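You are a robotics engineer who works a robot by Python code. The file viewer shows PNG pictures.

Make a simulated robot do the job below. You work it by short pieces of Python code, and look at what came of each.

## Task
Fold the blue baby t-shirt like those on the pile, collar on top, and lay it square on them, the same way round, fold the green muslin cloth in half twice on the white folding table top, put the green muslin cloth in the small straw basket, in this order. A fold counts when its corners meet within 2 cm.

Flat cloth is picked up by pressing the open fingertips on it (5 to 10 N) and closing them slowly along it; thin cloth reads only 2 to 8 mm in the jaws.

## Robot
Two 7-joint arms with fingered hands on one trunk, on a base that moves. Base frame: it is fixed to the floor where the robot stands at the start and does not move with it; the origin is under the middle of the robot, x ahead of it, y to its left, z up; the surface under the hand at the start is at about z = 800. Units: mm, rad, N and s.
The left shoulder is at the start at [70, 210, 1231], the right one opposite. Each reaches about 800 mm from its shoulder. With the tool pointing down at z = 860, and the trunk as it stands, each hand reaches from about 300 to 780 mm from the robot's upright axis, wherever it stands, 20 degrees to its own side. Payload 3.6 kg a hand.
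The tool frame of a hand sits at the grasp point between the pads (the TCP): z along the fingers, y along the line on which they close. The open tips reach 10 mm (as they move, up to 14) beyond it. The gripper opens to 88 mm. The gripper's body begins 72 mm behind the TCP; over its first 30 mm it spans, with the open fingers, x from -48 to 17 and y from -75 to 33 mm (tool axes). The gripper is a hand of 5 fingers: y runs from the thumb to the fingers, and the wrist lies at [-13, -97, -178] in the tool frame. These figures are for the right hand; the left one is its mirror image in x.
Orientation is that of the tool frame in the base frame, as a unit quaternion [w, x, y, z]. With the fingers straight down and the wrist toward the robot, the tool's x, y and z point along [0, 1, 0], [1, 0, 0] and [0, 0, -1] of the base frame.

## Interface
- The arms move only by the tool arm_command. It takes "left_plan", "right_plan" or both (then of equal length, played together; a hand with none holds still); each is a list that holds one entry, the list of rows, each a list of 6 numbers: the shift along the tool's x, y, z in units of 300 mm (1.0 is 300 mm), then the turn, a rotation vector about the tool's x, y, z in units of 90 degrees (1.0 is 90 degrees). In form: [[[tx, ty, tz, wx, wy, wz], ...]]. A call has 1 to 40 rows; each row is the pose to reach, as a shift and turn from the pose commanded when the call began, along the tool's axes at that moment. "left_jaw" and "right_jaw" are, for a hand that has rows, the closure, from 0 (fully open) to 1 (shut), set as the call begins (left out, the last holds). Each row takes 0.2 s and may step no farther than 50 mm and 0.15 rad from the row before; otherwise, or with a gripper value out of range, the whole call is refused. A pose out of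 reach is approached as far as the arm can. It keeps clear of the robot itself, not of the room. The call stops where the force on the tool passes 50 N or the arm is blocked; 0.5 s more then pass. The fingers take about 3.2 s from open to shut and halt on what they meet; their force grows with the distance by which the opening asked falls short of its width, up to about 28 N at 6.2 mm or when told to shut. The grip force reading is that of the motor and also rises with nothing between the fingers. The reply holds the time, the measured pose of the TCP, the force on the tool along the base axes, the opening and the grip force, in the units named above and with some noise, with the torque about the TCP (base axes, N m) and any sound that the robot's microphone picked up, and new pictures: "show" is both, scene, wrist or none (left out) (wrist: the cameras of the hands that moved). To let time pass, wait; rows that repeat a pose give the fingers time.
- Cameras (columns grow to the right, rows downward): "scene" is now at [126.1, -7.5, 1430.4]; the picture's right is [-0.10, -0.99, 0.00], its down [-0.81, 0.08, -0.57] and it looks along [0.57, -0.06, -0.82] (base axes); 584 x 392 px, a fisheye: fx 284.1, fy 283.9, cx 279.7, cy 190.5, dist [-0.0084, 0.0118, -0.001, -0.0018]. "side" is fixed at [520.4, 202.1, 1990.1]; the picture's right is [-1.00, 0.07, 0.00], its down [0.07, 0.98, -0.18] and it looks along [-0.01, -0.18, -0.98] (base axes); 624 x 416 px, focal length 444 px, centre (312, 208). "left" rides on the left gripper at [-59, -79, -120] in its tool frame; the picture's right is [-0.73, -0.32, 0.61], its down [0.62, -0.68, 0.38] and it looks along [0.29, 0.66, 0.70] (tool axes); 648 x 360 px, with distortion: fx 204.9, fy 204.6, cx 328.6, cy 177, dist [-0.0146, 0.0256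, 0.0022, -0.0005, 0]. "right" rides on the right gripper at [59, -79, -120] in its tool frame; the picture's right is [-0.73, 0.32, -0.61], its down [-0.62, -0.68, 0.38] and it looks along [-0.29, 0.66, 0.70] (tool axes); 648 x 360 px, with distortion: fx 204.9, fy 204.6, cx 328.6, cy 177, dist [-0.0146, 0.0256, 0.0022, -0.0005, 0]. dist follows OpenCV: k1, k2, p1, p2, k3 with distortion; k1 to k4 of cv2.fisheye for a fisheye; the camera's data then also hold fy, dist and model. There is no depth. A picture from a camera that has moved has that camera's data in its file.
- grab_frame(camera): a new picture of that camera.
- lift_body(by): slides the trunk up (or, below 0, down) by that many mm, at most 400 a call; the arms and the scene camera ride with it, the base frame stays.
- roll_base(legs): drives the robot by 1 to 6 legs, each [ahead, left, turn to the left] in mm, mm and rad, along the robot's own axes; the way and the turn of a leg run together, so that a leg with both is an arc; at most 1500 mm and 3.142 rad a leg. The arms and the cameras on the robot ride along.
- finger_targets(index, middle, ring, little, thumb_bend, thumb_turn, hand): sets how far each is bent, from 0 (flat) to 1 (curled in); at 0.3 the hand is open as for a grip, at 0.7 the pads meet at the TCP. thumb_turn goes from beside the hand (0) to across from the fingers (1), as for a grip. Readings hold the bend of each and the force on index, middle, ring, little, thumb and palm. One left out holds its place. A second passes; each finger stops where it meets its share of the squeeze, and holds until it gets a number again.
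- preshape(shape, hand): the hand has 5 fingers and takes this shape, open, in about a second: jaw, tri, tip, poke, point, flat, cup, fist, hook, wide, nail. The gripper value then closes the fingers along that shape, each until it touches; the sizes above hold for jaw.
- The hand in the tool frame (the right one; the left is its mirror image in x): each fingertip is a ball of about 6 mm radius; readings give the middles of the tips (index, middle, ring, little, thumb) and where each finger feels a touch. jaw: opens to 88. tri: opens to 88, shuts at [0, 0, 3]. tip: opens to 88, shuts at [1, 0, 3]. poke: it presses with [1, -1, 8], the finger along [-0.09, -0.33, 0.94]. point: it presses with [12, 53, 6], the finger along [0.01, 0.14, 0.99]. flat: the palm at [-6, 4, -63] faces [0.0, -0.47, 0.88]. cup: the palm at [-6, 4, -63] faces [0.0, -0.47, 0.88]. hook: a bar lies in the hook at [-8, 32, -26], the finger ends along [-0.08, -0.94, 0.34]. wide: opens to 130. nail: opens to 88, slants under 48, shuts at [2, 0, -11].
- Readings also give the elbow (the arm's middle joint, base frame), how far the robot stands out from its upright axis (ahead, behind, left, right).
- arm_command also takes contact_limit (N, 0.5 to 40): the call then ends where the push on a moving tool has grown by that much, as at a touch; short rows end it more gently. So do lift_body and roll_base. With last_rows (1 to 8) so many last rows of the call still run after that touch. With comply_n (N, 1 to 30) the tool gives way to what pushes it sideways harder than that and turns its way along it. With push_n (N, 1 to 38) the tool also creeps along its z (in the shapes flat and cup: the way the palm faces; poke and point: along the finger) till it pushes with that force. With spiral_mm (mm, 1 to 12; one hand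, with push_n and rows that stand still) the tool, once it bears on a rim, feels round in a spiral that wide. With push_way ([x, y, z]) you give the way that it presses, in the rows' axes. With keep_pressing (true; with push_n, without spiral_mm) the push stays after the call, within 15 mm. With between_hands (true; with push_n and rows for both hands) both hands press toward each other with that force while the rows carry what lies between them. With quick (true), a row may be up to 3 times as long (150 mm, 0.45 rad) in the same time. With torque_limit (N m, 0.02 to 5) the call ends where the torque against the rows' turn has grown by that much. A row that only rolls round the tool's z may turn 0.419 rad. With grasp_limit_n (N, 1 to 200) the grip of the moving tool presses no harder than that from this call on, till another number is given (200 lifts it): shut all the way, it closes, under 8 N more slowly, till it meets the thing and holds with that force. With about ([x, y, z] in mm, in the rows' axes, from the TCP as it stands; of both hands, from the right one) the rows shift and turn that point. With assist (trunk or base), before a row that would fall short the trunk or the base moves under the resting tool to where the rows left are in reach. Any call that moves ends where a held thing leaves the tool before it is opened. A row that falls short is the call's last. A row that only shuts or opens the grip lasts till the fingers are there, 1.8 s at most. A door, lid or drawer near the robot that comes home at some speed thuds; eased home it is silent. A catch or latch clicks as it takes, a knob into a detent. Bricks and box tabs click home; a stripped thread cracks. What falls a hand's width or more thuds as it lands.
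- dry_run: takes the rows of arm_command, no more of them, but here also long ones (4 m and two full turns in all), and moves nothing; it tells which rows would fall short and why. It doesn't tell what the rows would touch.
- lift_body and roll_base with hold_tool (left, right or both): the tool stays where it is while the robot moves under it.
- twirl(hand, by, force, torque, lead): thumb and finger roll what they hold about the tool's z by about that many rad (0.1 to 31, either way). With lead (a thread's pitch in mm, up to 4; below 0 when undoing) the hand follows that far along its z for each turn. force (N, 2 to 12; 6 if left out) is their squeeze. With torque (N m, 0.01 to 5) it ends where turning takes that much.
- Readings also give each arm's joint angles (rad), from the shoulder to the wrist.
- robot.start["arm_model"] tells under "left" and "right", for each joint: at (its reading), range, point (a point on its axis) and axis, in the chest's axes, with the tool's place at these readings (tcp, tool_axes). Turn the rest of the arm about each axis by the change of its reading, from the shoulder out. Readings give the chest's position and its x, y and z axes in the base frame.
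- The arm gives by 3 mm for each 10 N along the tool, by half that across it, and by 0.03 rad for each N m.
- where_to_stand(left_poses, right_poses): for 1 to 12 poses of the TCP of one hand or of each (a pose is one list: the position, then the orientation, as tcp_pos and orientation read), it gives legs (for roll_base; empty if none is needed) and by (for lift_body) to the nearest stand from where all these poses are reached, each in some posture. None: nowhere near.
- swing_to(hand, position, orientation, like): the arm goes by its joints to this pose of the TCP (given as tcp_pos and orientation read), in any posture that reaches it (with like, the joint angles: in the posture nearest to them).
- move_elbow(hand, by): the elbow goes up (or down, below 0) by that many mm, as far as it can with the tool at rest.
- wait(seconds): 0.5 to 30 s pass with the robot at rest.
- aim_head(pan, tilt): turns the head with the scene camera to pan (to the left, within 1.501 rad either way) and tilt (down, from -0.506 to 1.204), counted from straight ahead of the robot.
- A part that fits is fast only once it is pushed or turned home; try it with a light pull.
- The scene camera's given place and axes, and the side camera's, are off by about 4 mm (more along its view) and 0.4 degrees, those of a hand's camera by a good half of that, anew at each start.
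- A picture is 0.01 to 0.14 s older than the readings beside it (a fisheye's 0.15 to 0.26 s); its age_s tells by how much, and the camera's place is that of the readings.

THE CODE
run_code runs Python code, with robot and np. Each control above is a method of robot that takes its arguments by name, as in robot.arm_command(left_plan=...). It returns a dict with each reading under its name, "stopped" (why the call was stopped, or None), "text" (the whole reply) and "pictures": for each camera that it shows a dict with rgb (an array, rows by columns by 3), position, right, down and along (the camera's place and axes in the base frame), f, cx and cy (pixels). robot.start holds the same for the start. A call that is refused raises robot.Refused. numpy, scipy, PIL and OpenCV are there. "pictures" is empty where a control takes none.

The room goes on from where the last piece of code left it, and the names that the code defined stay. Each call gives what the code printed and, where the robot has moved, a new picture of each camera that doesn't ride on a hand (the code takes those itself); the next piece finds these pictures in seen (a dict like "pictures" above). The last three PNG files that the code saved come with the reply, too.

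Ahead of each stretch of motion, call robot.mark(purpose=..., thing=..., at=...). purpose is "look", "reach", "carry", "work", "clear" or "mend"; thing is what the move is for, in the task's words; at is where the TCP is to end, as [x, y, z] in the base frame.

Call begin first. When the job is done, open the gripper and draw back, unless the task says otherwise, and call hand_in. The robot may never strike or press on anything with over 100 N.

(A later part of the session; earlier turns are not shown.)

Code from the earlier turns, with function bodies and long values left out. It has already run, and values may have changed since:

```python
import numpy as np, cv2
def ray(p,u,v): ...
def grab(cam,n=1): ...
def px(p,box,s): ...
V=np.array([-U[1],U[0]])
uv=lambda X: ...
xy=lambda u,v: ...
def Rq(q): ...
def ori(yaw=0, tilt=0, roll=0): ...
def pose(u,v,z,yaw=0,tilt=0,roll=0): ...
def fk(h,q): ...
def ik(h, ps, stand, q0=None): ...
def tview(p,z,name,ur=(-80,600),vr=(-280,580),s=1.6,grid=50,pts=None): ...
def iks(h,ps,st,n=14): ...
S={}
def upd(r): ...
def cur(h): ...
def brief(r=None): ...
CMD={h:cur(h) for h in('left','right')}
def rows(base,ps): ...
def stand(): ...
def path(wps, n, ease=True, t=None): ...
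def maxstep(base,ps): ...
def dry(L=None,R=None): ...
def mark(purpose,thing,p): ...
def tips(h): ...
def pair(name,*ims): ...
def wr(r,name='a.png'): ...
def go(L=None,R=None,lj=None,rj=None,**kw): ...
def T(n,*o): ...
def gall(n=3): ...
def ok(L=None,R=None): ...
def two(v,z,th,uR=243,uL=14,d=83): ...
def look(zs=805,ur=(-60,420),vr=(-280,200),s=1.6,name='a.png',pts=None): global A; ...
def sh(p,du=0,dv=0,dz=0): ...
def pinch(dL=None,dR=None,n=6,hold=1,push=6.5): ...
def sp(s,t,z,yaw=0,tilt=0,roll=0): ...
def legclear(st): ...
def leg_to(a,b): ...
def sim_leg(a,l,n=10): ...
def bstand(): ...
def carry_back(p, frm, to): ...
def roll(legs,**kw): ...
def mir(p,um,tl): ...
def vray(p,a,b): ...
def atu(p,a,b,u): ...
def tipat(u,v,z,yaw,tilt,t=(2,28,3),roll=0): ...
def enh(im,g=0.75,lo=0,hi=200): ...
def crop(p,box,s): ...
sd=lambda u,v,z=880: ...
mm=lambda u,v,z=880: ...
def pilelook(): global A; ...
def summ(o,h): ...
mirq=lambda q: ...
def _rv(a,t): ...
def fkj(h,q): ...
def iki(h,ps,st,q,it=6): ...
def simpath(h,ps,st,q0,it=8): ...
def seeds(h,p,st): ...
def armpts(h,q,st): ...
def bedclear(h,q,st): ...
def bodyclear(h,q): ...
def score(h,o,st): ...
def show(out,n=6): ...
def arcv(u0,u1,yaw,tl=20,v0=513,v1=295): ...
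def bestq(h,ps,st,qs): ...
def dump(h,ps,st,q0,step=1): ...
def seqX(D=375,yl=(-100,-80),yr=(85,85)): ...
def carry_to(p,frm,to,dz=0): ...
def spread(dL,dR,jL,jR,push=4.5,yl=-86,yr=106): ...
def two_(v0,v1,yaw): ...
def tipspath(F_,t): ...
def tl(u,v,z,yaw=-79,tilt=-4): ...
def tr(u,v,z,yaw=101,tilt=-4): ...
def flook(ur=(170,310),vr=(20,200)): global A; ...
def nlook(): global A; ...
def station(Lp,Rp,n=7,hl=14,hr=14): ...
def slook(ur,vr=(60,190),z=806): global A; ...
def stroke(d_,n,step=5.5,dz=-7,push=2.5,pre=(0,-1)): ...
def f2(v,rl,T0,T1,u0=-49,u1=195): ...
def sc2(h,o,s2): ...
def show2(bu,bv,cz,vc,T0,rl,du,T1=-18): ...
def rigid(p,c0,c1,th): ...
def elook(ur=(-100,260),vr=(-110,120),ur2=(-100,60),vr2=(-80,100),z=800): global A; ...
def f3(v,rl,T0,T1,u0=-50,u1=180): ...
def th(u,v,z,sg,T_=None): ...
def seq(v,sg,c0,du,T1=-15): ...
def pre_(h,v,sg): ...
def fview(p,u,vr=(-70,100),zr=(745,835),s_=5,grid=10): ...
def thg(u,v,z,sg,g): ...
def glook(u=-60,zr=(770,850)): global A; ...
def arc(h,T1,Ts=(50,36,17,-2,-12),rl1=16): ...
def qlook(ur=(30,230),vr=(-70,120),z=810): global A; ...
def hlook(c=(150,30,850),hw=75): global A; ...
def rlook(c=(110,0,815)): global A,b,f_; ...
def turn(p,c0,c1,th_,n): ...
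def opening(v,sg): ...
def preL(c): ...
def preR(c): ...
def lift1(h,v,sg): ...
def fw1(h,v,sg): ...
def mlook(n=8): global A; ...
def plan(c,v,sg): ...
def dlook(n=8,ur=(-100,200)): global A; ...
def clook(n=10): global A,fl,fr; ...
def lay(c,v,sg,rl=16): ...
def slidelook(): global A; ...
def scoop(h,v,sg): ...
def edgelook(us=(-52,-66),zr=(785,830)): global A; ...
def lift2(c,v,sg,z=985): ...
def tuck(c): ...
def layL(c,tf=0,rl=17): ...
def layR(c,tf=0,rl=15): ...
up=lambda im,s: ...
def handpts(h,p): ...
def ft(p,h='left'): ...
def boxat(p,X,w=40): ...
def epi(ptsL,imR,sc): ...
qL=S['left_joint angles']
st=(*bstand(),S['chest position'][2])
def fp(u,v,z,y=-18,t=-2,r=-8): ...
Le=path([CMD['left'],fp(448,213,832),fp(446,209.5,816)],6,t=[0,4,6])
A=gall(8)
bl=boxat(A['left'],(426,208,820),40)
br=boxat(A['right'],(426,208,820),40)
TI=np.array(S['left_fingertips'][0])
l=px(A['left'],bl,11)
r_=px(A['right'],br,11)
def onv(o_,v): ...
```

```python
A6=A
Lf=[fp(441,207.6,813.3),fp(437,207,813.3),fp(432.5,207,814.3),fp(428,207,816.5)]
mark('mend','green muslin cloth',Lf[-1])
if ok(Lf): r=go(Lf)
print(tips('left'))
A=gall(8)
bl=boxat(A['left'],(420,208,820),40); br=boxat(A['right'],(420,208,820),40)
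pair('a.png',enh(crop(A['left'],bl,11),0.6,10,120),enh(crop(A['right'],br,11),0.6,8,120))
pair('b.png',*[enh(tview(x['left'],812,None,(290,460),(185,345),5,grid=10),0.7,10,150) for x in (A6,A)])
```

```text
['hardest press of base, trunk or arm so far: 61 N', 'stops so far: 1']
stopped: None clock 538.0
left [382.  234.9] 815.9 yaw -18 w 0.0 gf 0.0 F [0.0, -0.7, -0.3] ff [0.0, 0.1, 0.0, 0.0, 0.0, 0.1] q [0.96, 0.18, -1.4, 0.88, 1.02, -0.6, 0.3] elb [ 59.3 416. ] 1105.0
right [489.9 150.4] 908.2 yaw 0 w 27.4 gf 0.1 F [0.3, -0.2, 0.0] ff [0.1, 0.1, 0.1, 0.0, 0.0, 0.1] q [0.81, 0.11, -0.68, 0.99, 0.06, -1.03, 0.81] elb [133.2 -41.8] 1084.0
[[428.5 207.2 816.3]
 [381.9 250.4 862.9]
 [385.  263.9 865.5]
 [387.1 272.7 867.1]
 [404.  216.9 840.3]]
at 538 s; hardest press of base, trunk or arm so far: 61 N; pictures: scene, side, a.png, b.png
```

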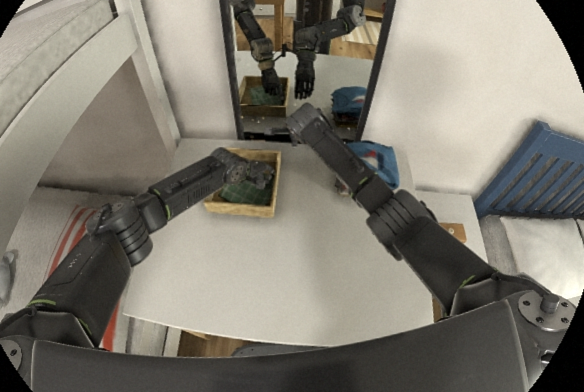

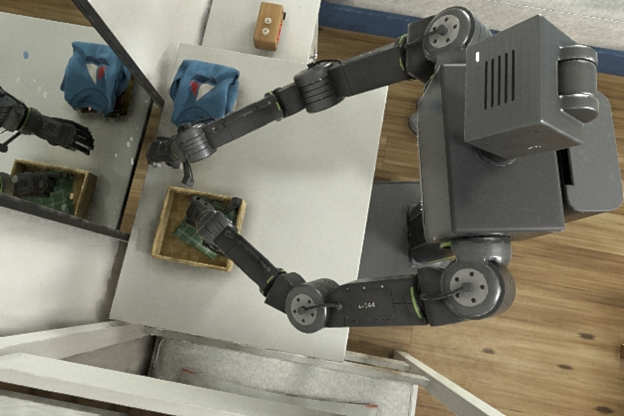

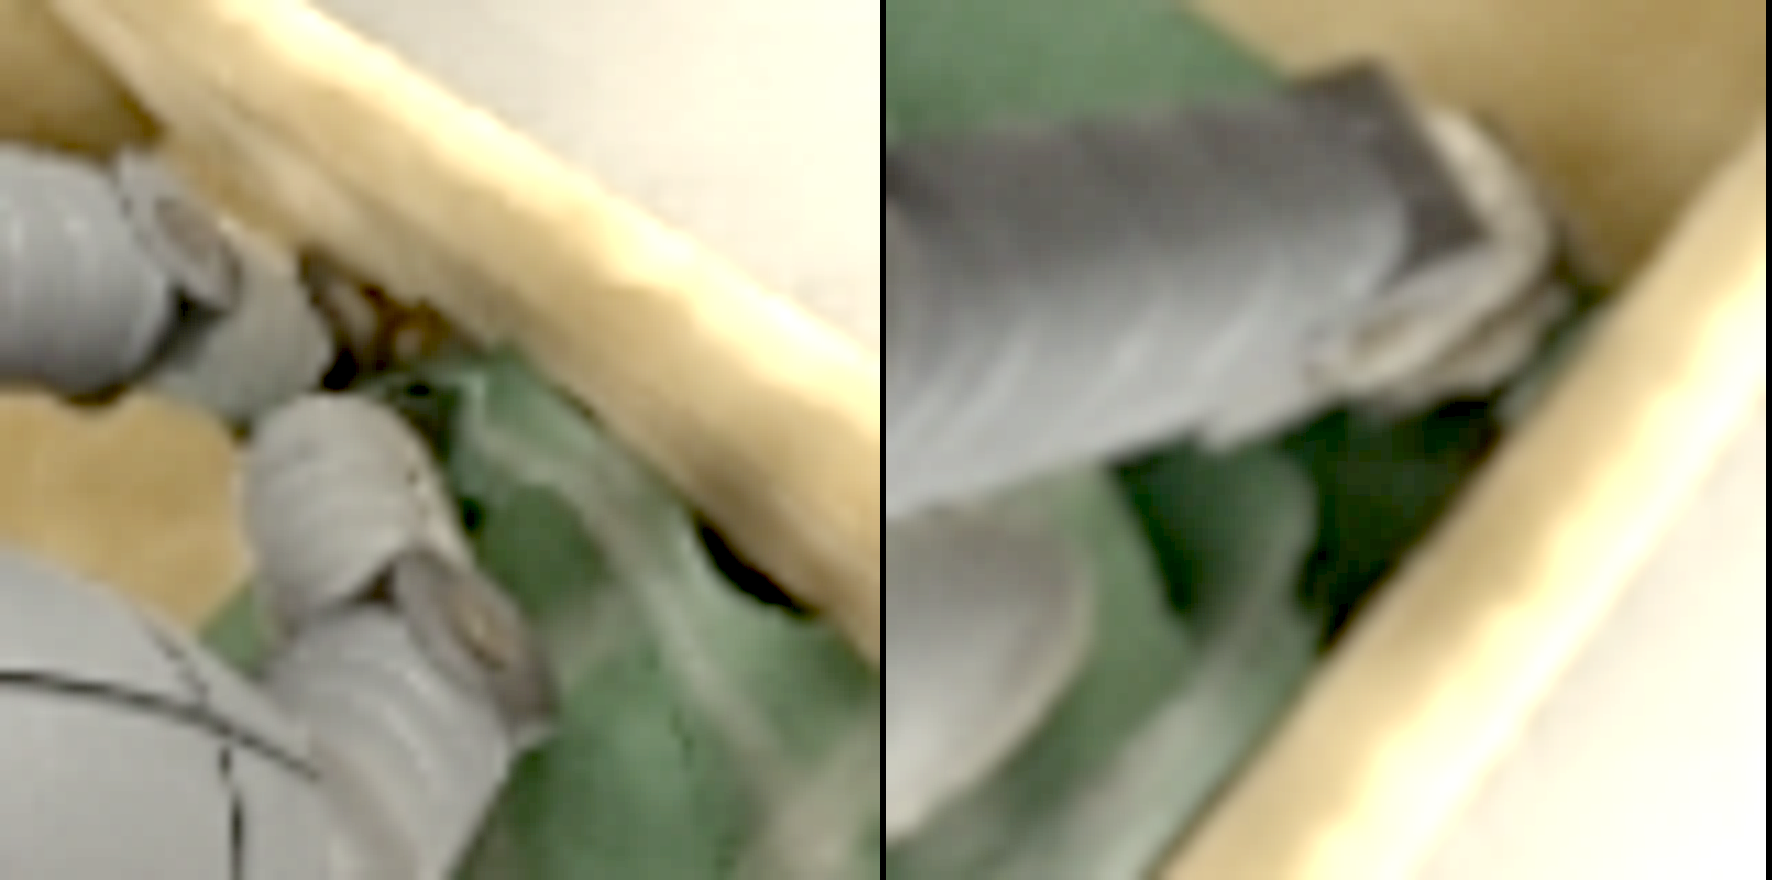

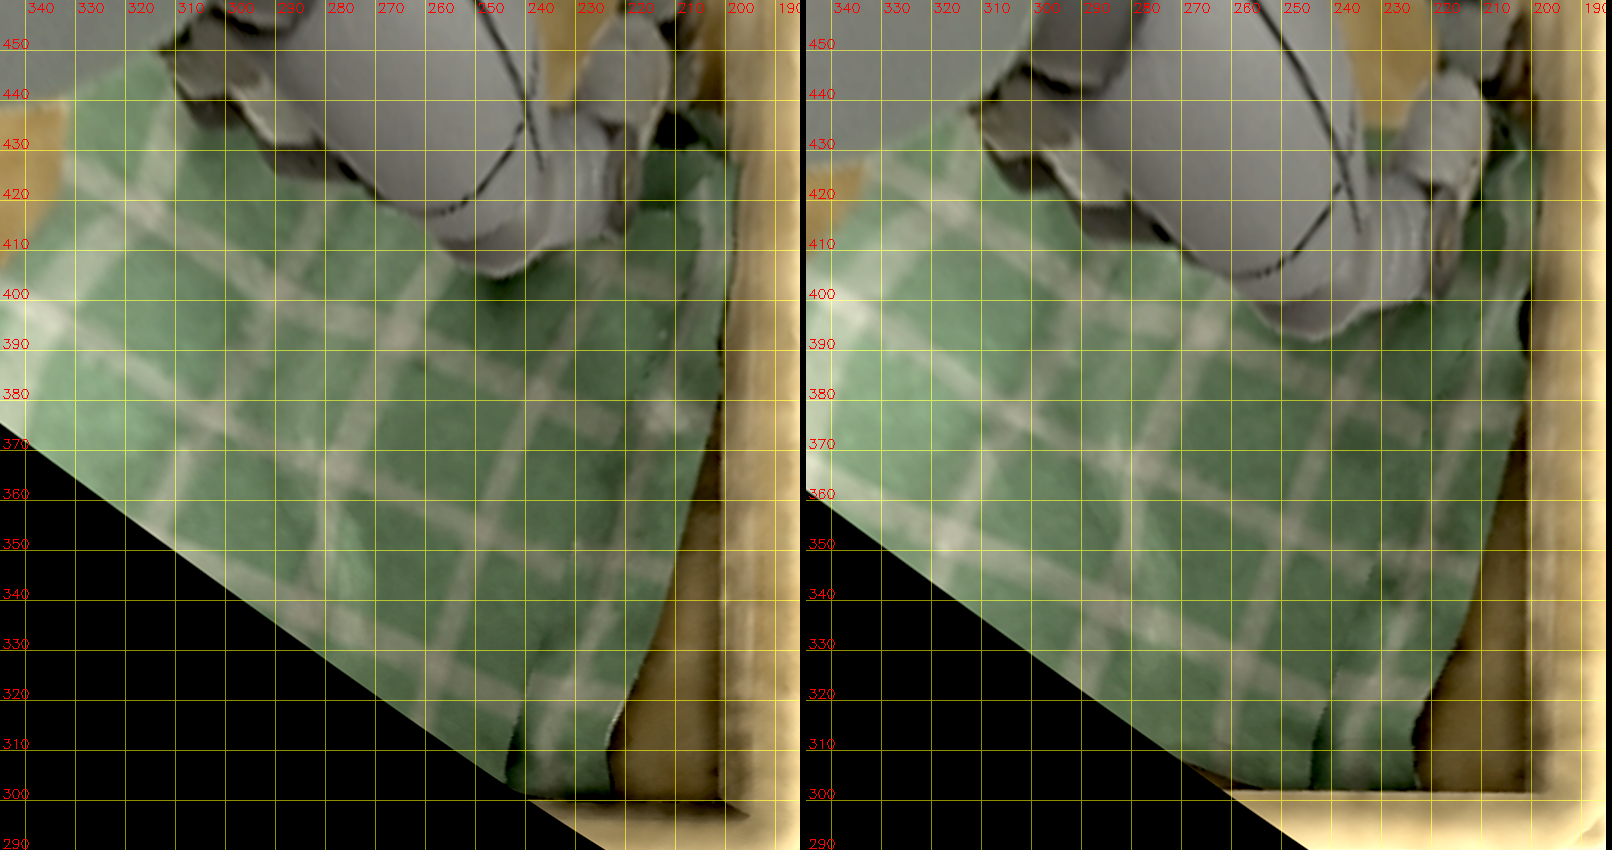

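```python
l=px(A['left'],bl,11); r_=px(A['right'],br,11)
T('P4',l(540,487),r_(305,640))
T('P3b',l(465,440),r_(410,470))
T('P3',l(505,348),r_(440,650))
for a in [(705,285),(614,425)]:
    o,d=ray(*r_(*a)); print(a,[(z,uv(o+d*(z-o[2])/d[2]).round(1).tolist()) for z in (808,815,822,829)])
pair('a.png',enh(crop(A['left'],bl,11),0.55,8,100),epi([(505,348),(420,385),(465,440),(540,487),(365,378)],enh(crop(A['right'],br,11),0.5,5,80),11))
pair('b.png',enh(crop(A['side'],(20,160,80,220),14),0.6,10,150),enh(crop(A['scene'],(245,150,295,200),16),0.6,10,150))
```

```text
P4 [410.  206.5] 819.1 [0.3, 0.3]
P3b [418.  207.7] 820.3 [0.8, 0.8]
P3 [410.9 200.8] 830.8 [0.1, 0.1]
(705, 285) [(808, [433.9, 201.6]), (815, [432.8, 201.6]), (822, [431.6, 201.7]), (829, [430.5, 201.8])]
(614, 425) [(808, [425.2, 200.5]), (815, [424.3, 200.6]), (822, [423.5, 200.7]), (829, [422.6, 200.8])]
at 538 s; hardest press of base, trunk or arm so far: 61 N; pictures: a.png, b.png
```

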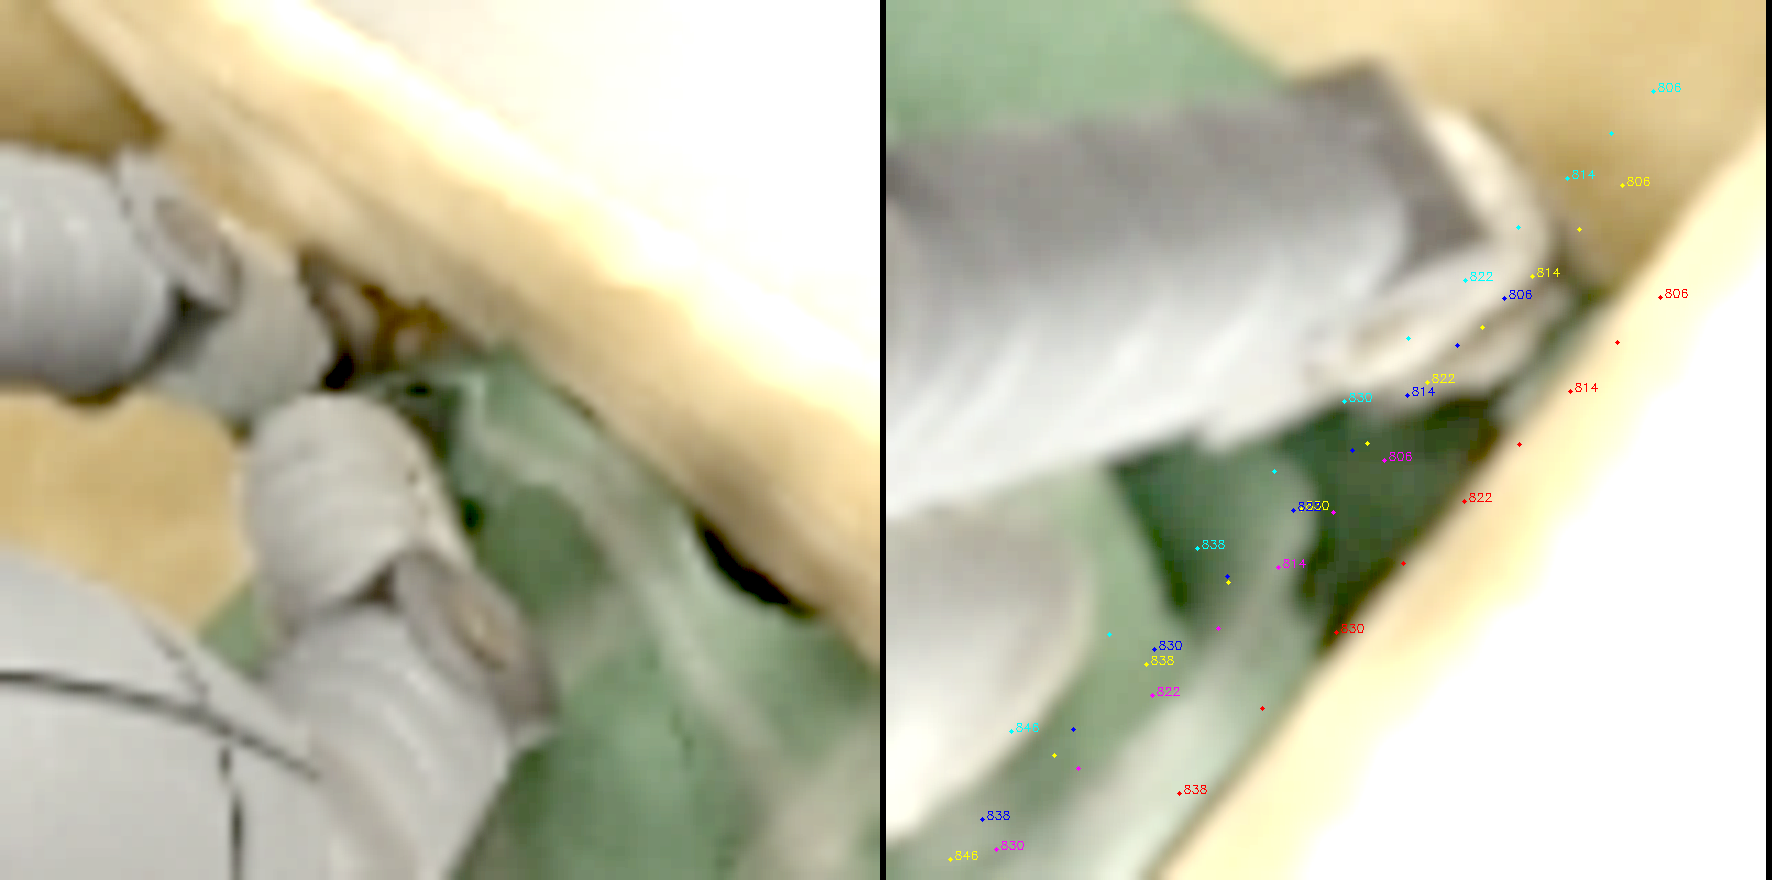

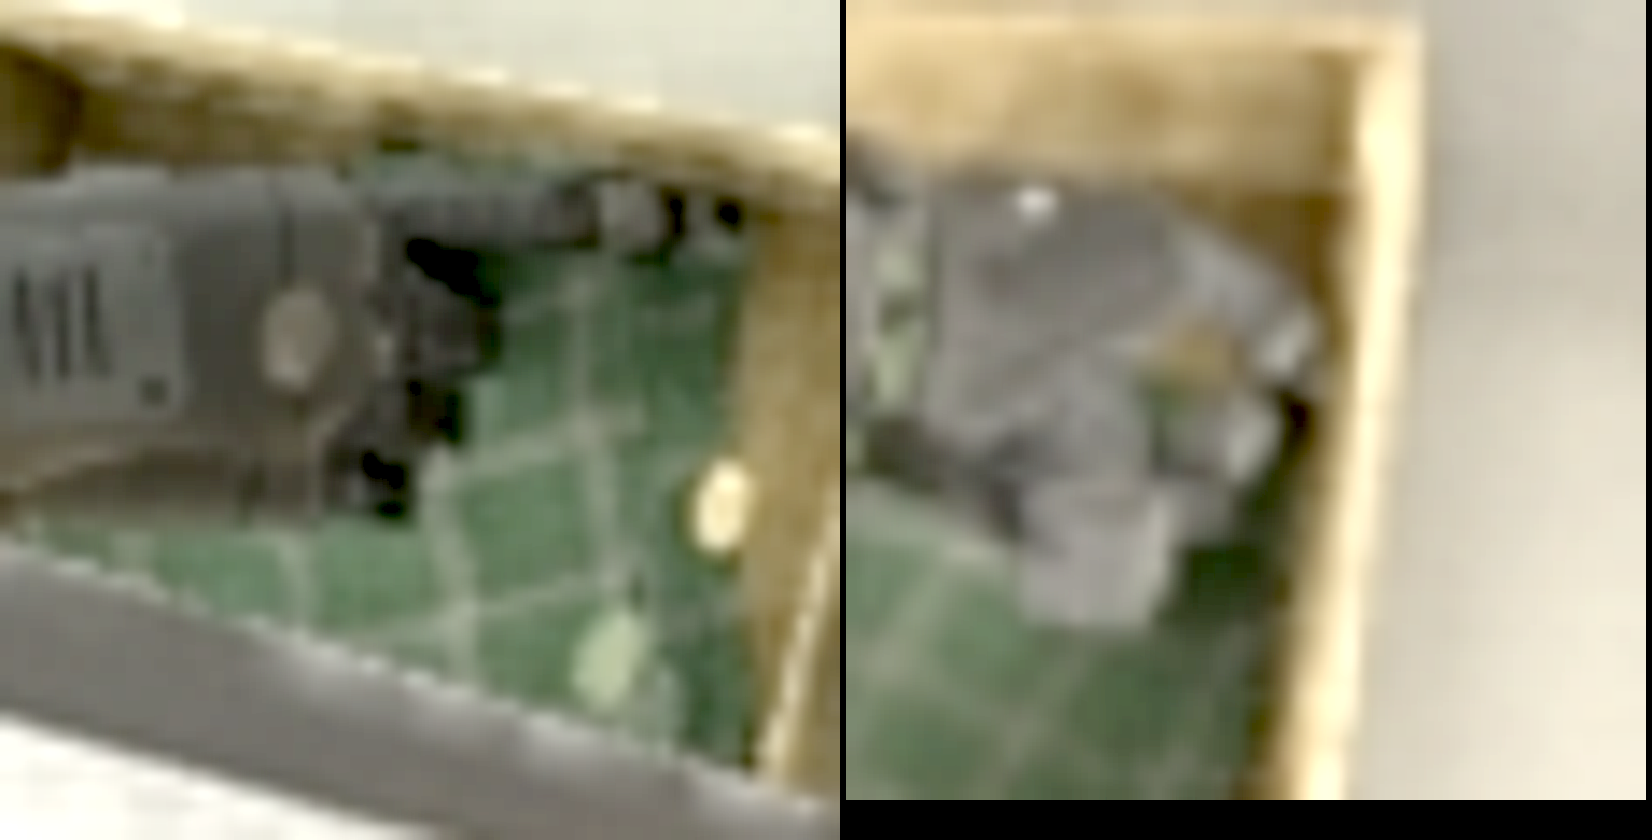

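```python
qL=S['left_joint angles']; qR=S['right_joint angles']; st=(*bstand(),S['chest position'][2]); print(st)
for du,dz in [(0,-60),(0,-110),(50,0),(70,0),(60,-40)]:
    s2=(st[0]+du,st[1],st[2],st[3]+dz)
    ps=path([fp(414,216,830,-15,2,-8),fp(413,216,814,-15,2,-8),fp(483,213,814,-12,5,-8),fp(470,240,850,-8,5,-10)],18)
    o=simpath('left',[CMD['left']]*2+ps,s2,qL); print((du,dz),'L',summ(o,'left'),np.round(score('left',o,s2),2),np.round(o[14][0],2))
    o=simpath('right',[CMD['right']]*3,s2,qR); print('   R',summ(o,'right'),np.round(score('right',o,s2),2))
print(min(int(np.linalg.norm(handpts('left',p)[:,None]-handpts('right',CMD['right'])[None],axis=2).min()) for p in ps))
```

```text
(np.float64(-213.2), np.float64(116.3), np.float64(11.140222398454629), 1278.2)
(0, -60) L err 0 marg 0.52(j2) elb v 394..466 z 1057..1075 u 42..75 [  0.3  86.5 145.7] [ 1.   0.1 -1.4  0.8  1.  -0.6  0.4]
   R err 0 marg 0.25(j6) elb v -47..-47 z 1041..1041 u 143..143 [  0.2 407.2 132.7]
(0, -110) L err 0 marg 0.57(j6) elb v 422..482 z 1028..1045 u 46..77 [  0.3  99.2 161.5] [ 1.1  0.2 -1.4  1.   0.9 -0.7  0.5]
   R err 0 marg 0.12(j6) elb v -49..-49 z 1005..1005 u 153..153 [  0.1 407.2 142.5]
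(50, 0) L err 0 marg 0.61(j2) elb v 416..476 z 1085..1100 u 60..97 [  0.3  59.6 134.6] [ 0.9  0.2 -1.4  0.9  0.7 -0.5  0.7]
   R err 0 marg 0.26(j6) elb v -66..-66 z 1057..1057 u 157..157 [  0.3 407.2 110. ]
(70, 0) L err 0 marg 0.67(j2) elb v 435..488 z 1081..1096 u 68..104 [  0.3  54.  137.6] [ 0.9  0.3 -1.4  1.1  0.6 -0.5  0.8]
   R err 0 marg 0.21(j6) elb v -75..-75 z 1047..1047 u 166..166 [  0.2 407.2 106.8]
(60, -40) L err 0 marg 0.66(j6) elb v 447..497 z 1059..1072 u 67..100 [  0.3  65.6 150.2] [ 0.9  0.3 -1.4  1.2  0.7 -0.6  0.8]
   R err 0 marg 0.12(j6) elb v -74..-74 z 1020..1020 u 170..170 [  0.1 407.2 114.6]
98
at 538 s; hardest press of base, trunk or arm so far: 61 N; pictures: none, as the robot has not moved
```

```python
Lg=path([CMD['left'],fp(430,211,826,-17,-1,-8),fp(417,219,834,-15,2,-8)],5,t=[0,1,2])
mark('mend','green muslin cloth',Lg[-1])
if ok(Lg): r=go(Lg)
r=robot.lift_body(by=-60,hold_tool='both'); upd(r); brief(r)
for h in CMD: CMD[h]=cur(h)
print(tips('left'),S['chest position'])
A=gall(10)
bl=boxat(A['left'],(420,208,820),40); br=boxat(A['right'],(420,208,820),40)
pair('a.png',enh(crop(A['left'],bl,11),0.6,10,120),enh(crop(A['right'],br,11),0.6,8,120))
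pair('b.png',enh(tview(A['left'],812,None,(290,480),(185,345),5,grid=10),0.7,10,150),enh(tview(A['right'],812,None,(370,480),(185,340),6,grid=10),0.7,10,150))
```

```text
['hardest press of base, trunk or arm so far: 61 N', 'stops so far: 1']
stopped: None clock 539.6
left [369.4 243.6] 830.7 yaw -15 w 0.0 gf 0.1 F [0.6, 0.3, -0.7] ff [0.0, 0.0, 0.0, 0.0, 0.0, 0.0] q [0.91, 0.31, -1.37, 1.12, 0.78, -0.62, 0.56] elb [ 40.1 451.4] 1099.0
right [490.  150.4] 908.2 yaw 0 w 27.4 gf 0.1 F [0.5, -0.4, -0.1] ff [0.0, 0.0, 0.1, 0.0, 0.0, 0.0] q [0.81, 0.11, -0.68, 0.99, 0.06, -1.03, 0.81] elb [133.2 -41.8] 1084.0
stopped: None clock 541.3
left [369.4 244.1] 830.5 yaw -15 w 0.0 gf 0.0 F [0.2, -0.3, -1.0] ff [0.0, 0.0, 0.0, 0.0, 0.1, 0.0] q [0.99, 0.39, -1.36, 1.32, 0.79, -0.76, 0.63] elb [ 44.2 476.2] 1061.0
right [489.9 150.3] 908.6 yaw 0 w 27.4 gf 0.1 F [0.6, -0.3, 0.4] ff [0.0, 0.0, 0.1, 0.0, 0.0, 0.1] q [0.86, 0.15, -0.68, 1.14, 0.13, -1.2, 0.79] elb [144.4 -53.4] 1036.0
[[417.2 219.1 834.5]
 [365.4 260.5 877. ]
 [367.5 274.3 879.5]
 [369.  283.2 881. ]
 [390.7 227.9 856.6]] [178.6, 5.8, 1217.4]
at 541 s; hardest press of base, trunk or arm so far: 61 N; pictures: scene, side, a.png, b.png
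```

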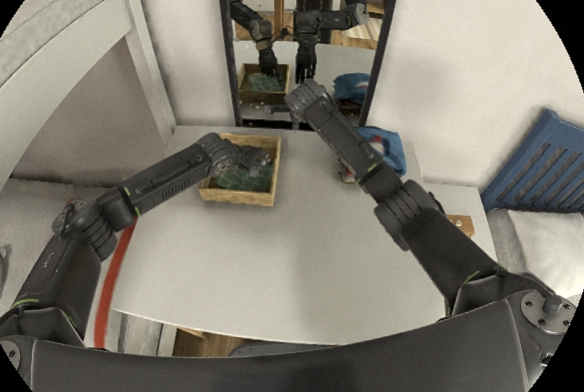

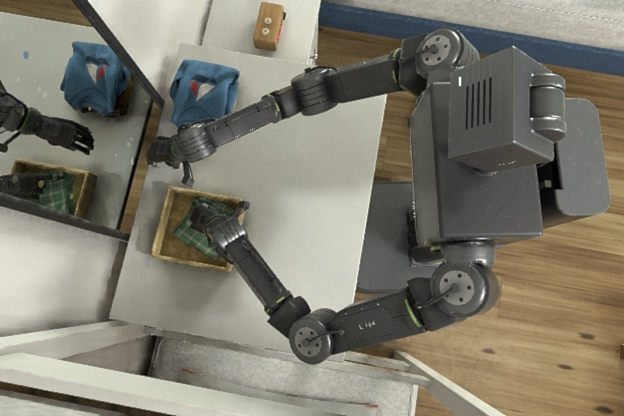

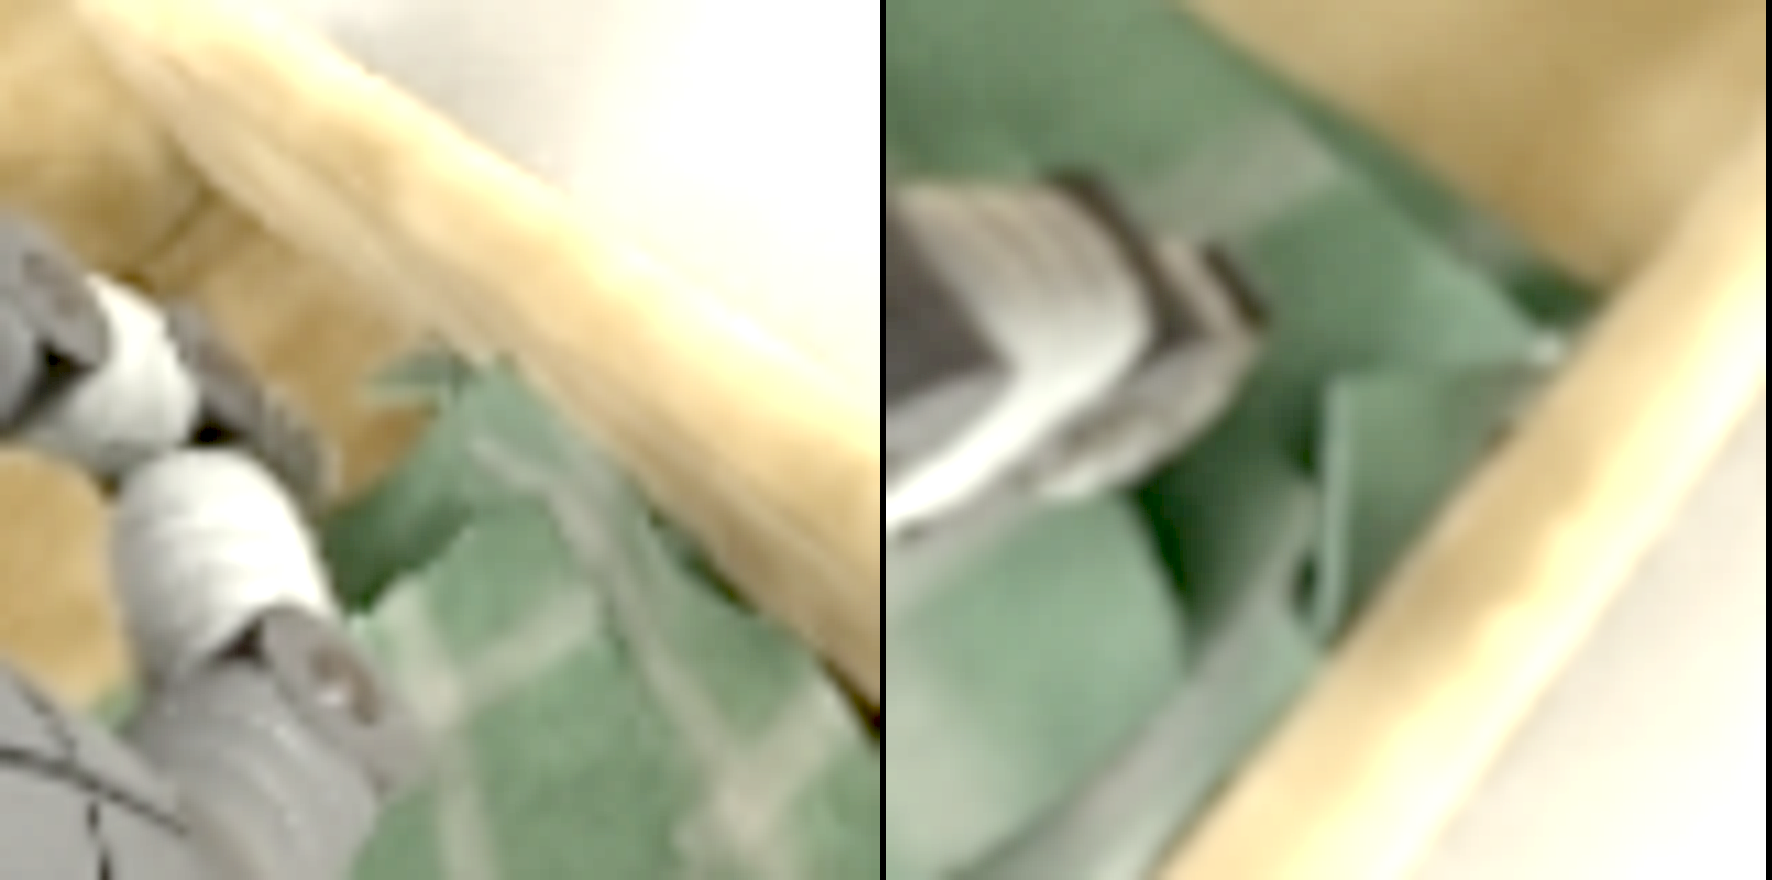

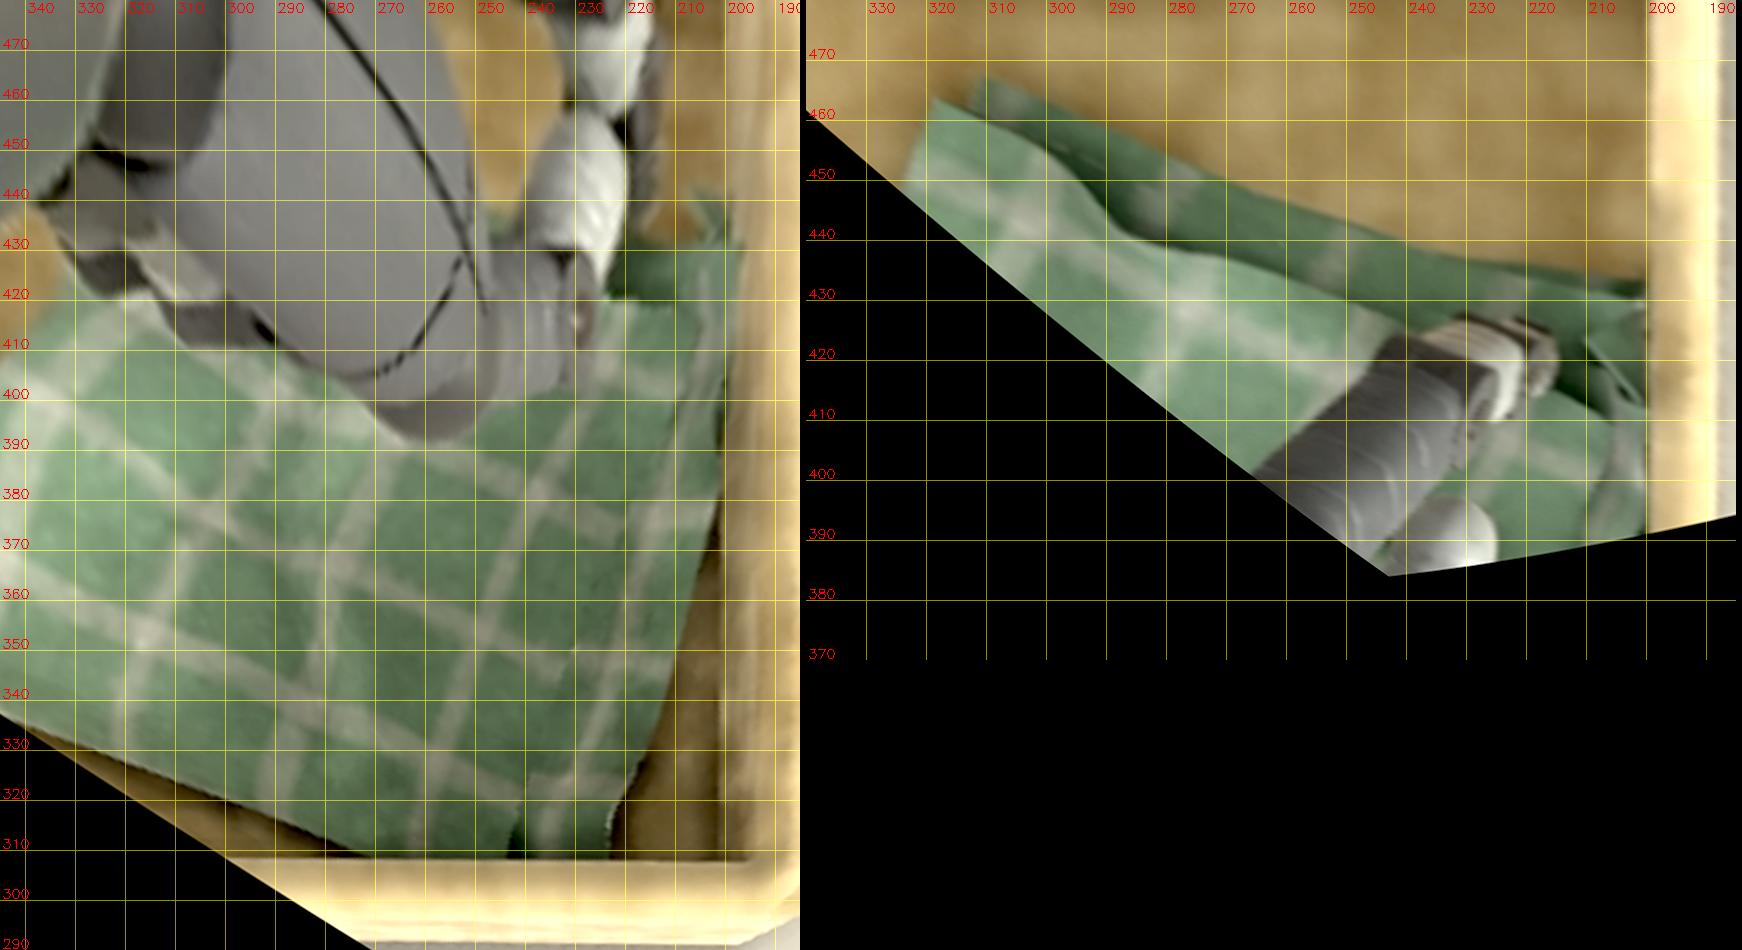

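```python
Lh=path([CMD['left'],fp(412.5,217,820,-15,2,-8),fp(412.5,217,812.3,-15,2,-8)],4,t=[0,2.5,4])
mark('mend','green muslin cloth',fp(464,214.5,812.3,-13,4,-8))
if ok(Lh): r=go(Lh)
print(tips('left')[0],S['left_force'])
if 1.5<S['left_force'][2]<7:
    Li=path([CMD['left'],fp(464,214.5,812.3,-13,4,-8)],9)
    if ok(Li): r=go(Li)
print(tips('left')[0],S['left_force'])
A=gall(10)
bl=boxat(A['left'],(472,208,820),40); br=boxat(A['right'],(472,208,820),40)
pair('a.png',enh(crop(A['left'],bl,11),0.6,10,120),enh(crop(A['right'],br,11),0.6,8,120))
pair('b.png',enh(tview(A['left'],812,None,(320,505),(185,345),5,grid=10),0.7,10,150),enh(tview(A['right'],812,None,(400,505),(185,340),6,grid=10),0.7,10,150))
```

```text
['hardest press of base, trunk or arm so far: 61 N', 'stops so far: 1']
stopped: None clock 542.4
left [364.5 242.1] 809.5 yaw -15 w 0.0 gf 0.0 F [-0.2, 0.4, 1.6] ff [0.1, 0.1, 0.1, 0.0, 0.0, 0.0] q [0.96, 0.37, -1.36, 1.28, 0.76, -0.73, 0.64] elb [ 40.5 470.1] 1051.0
right [489.7 150.3] 908.5 yaw 0 w 27.4 gf 0.0 F [0.6, -0.5, 0.3] ff [0.0, 0.1, 0.1, 0.0, 0.0, 0.0] q [0.86, 0.15, -0.68, 1.14, 0.13, -1.2, 0.79] elb [144.4 -53.4] 1036.0
[412.3 217.  813.3] [-0.2, 0.4, 1.6]
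['hardest press of base, trunk or arm so far: 61 N', 'stops so far: 1']
stopped: None clock 544.9
left [415.3 238. ] 807.2 yaw -14 w 0.0 gf 0.1 F [-0.8, 0.3, 1.7] ff [0.0, 0.0, 0.0, 0.0, 0.0, 0.0] q [1.0, 0.22, -1.34, 0.97, 0.86, -0.62, 0.49] elb [ 64.9 426.7] 1058.0
right [489.6 150.3] 908.4 yaw 0 w 27.4 gf 0.0 F [0.9, -0.4, 0.3] ff [0.1, 0.0, 0.1, 0.1, 0.1, 0.0] q [0.86, 0.15, -0.68, 1.14, 0.13, -1.2, 0.79] elb [144.4 -53.4] 1036.0
[463.6 214.4 812.9] [-0.8, 0.3, 1.7]
at 545 s; hardest press of base, trunk or arm so far: 61 N; pictures: scene, side, a.png, b.png
```

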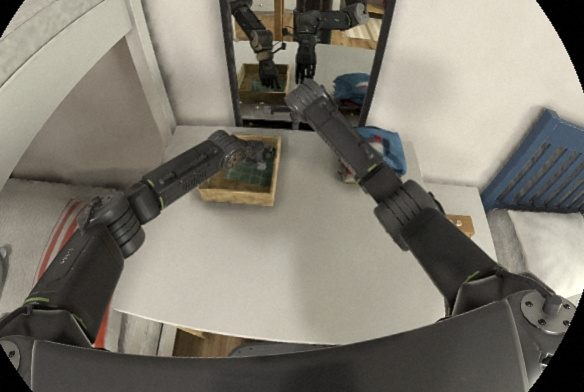

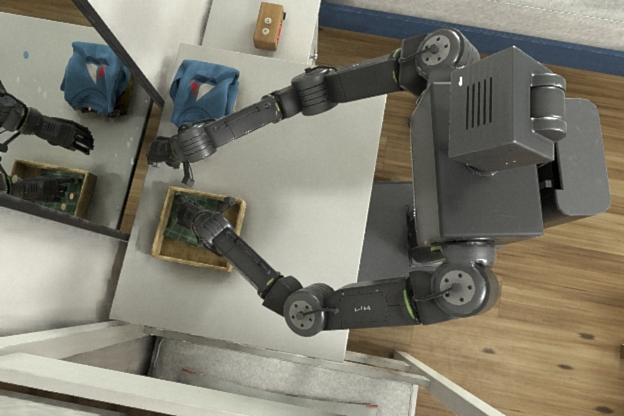

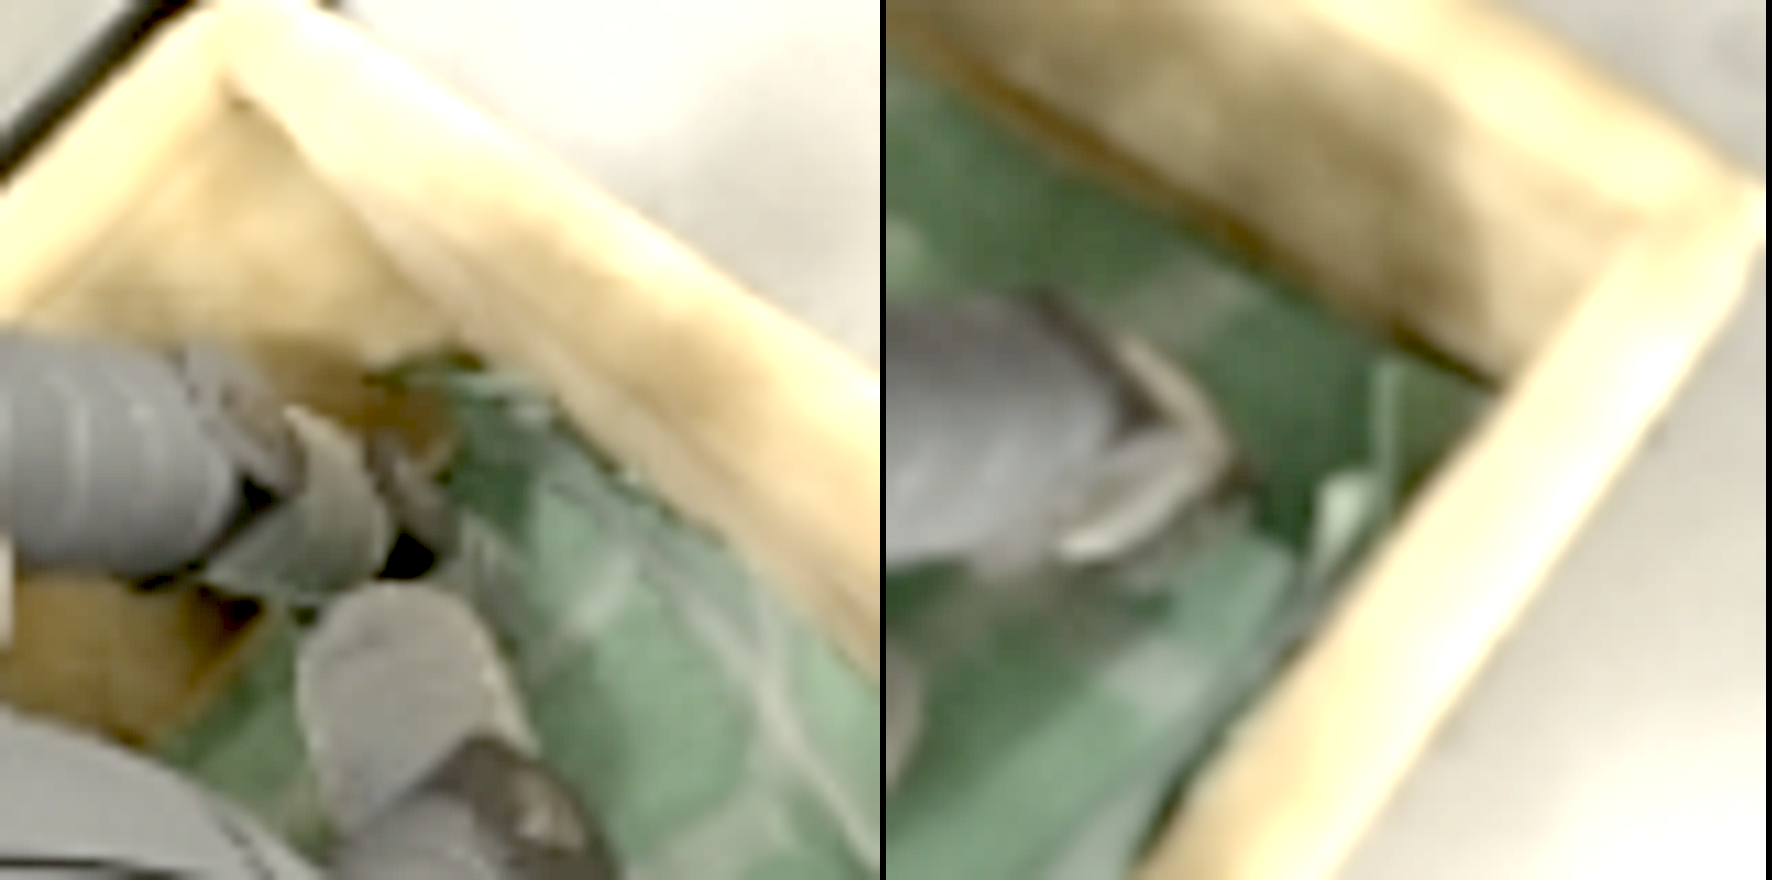

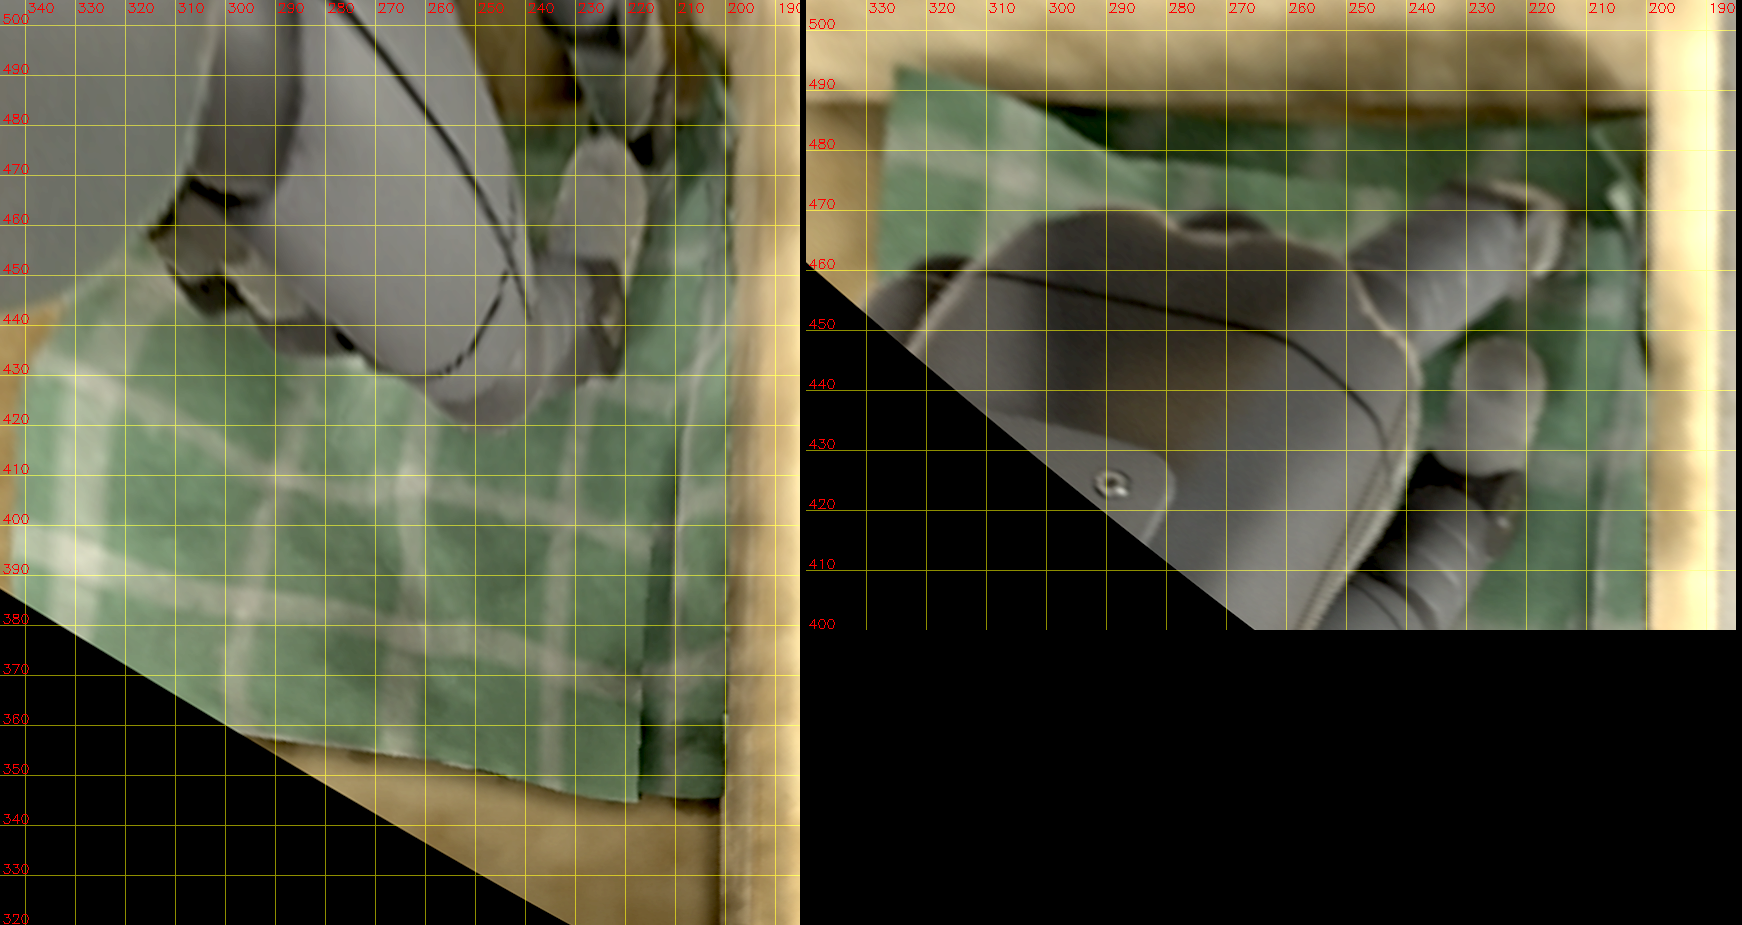

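```python
Lj=path([CMD['left'],fp(477,214.5,812.2,-12,5,-8)],4,ease=False)
mark('mend','green muslin cloth',Lj[-1])
if ok(Lj): r=go(Lj)
print(tips('left')[0],S['left_force'])
A=gall(10)
bl=boxat(A['left'],(478,208,820),36); br=boxat(A['right'],(478,208,820),36)
pair('a.png',enh(crop(A['left'],bl,12),0.6,10,130),enh(crop(A['right'],br,12),0.6,8,130))
pair('b.png',enh(tview(A['left'],812,None,(320,505),(185,345),5,grid=10),0.7,10,150),enh(tview(A['right'],812,None,(400,505),(185,340),6,grid=10),0.7,10,150))
```

```text
['hardest press of base, trunk or arm so far: 61 N', 'stops so far: 1']
stopped: None clock 546.4
left [428.6 237.2] 806.3 yaw -13 w 0.0 gf 0.1 F [-1.2, 0.1, 2.5] ff [0.1, 0.0, 0.0, 0.0, 0.1, 0.0] q [1.0, 0.17, -1.34, 0.89, 0.86, -0.58, 0.47] elb [ 69.  414.4] 1059.0
right [489.5 150.3] 908.5 yaw 0 w 27.4 gf 0.1 F [0.8, -0.4, 0.4] ff [0.0, 0.1, 0.0, 0.1, 0.0, 0.0] q [0.86, 0.15, -0.68, 1.14, 0.13, -1.2, 0.79] elb [145.1 -52.2] 1036.0
[478.4 215.6 812.5] [-1.2, 0.1, 2.5]
at 546 s; hardest press of base, trunk or arm so far: 61 N; pictures: scene, side, a.png, b.png
```

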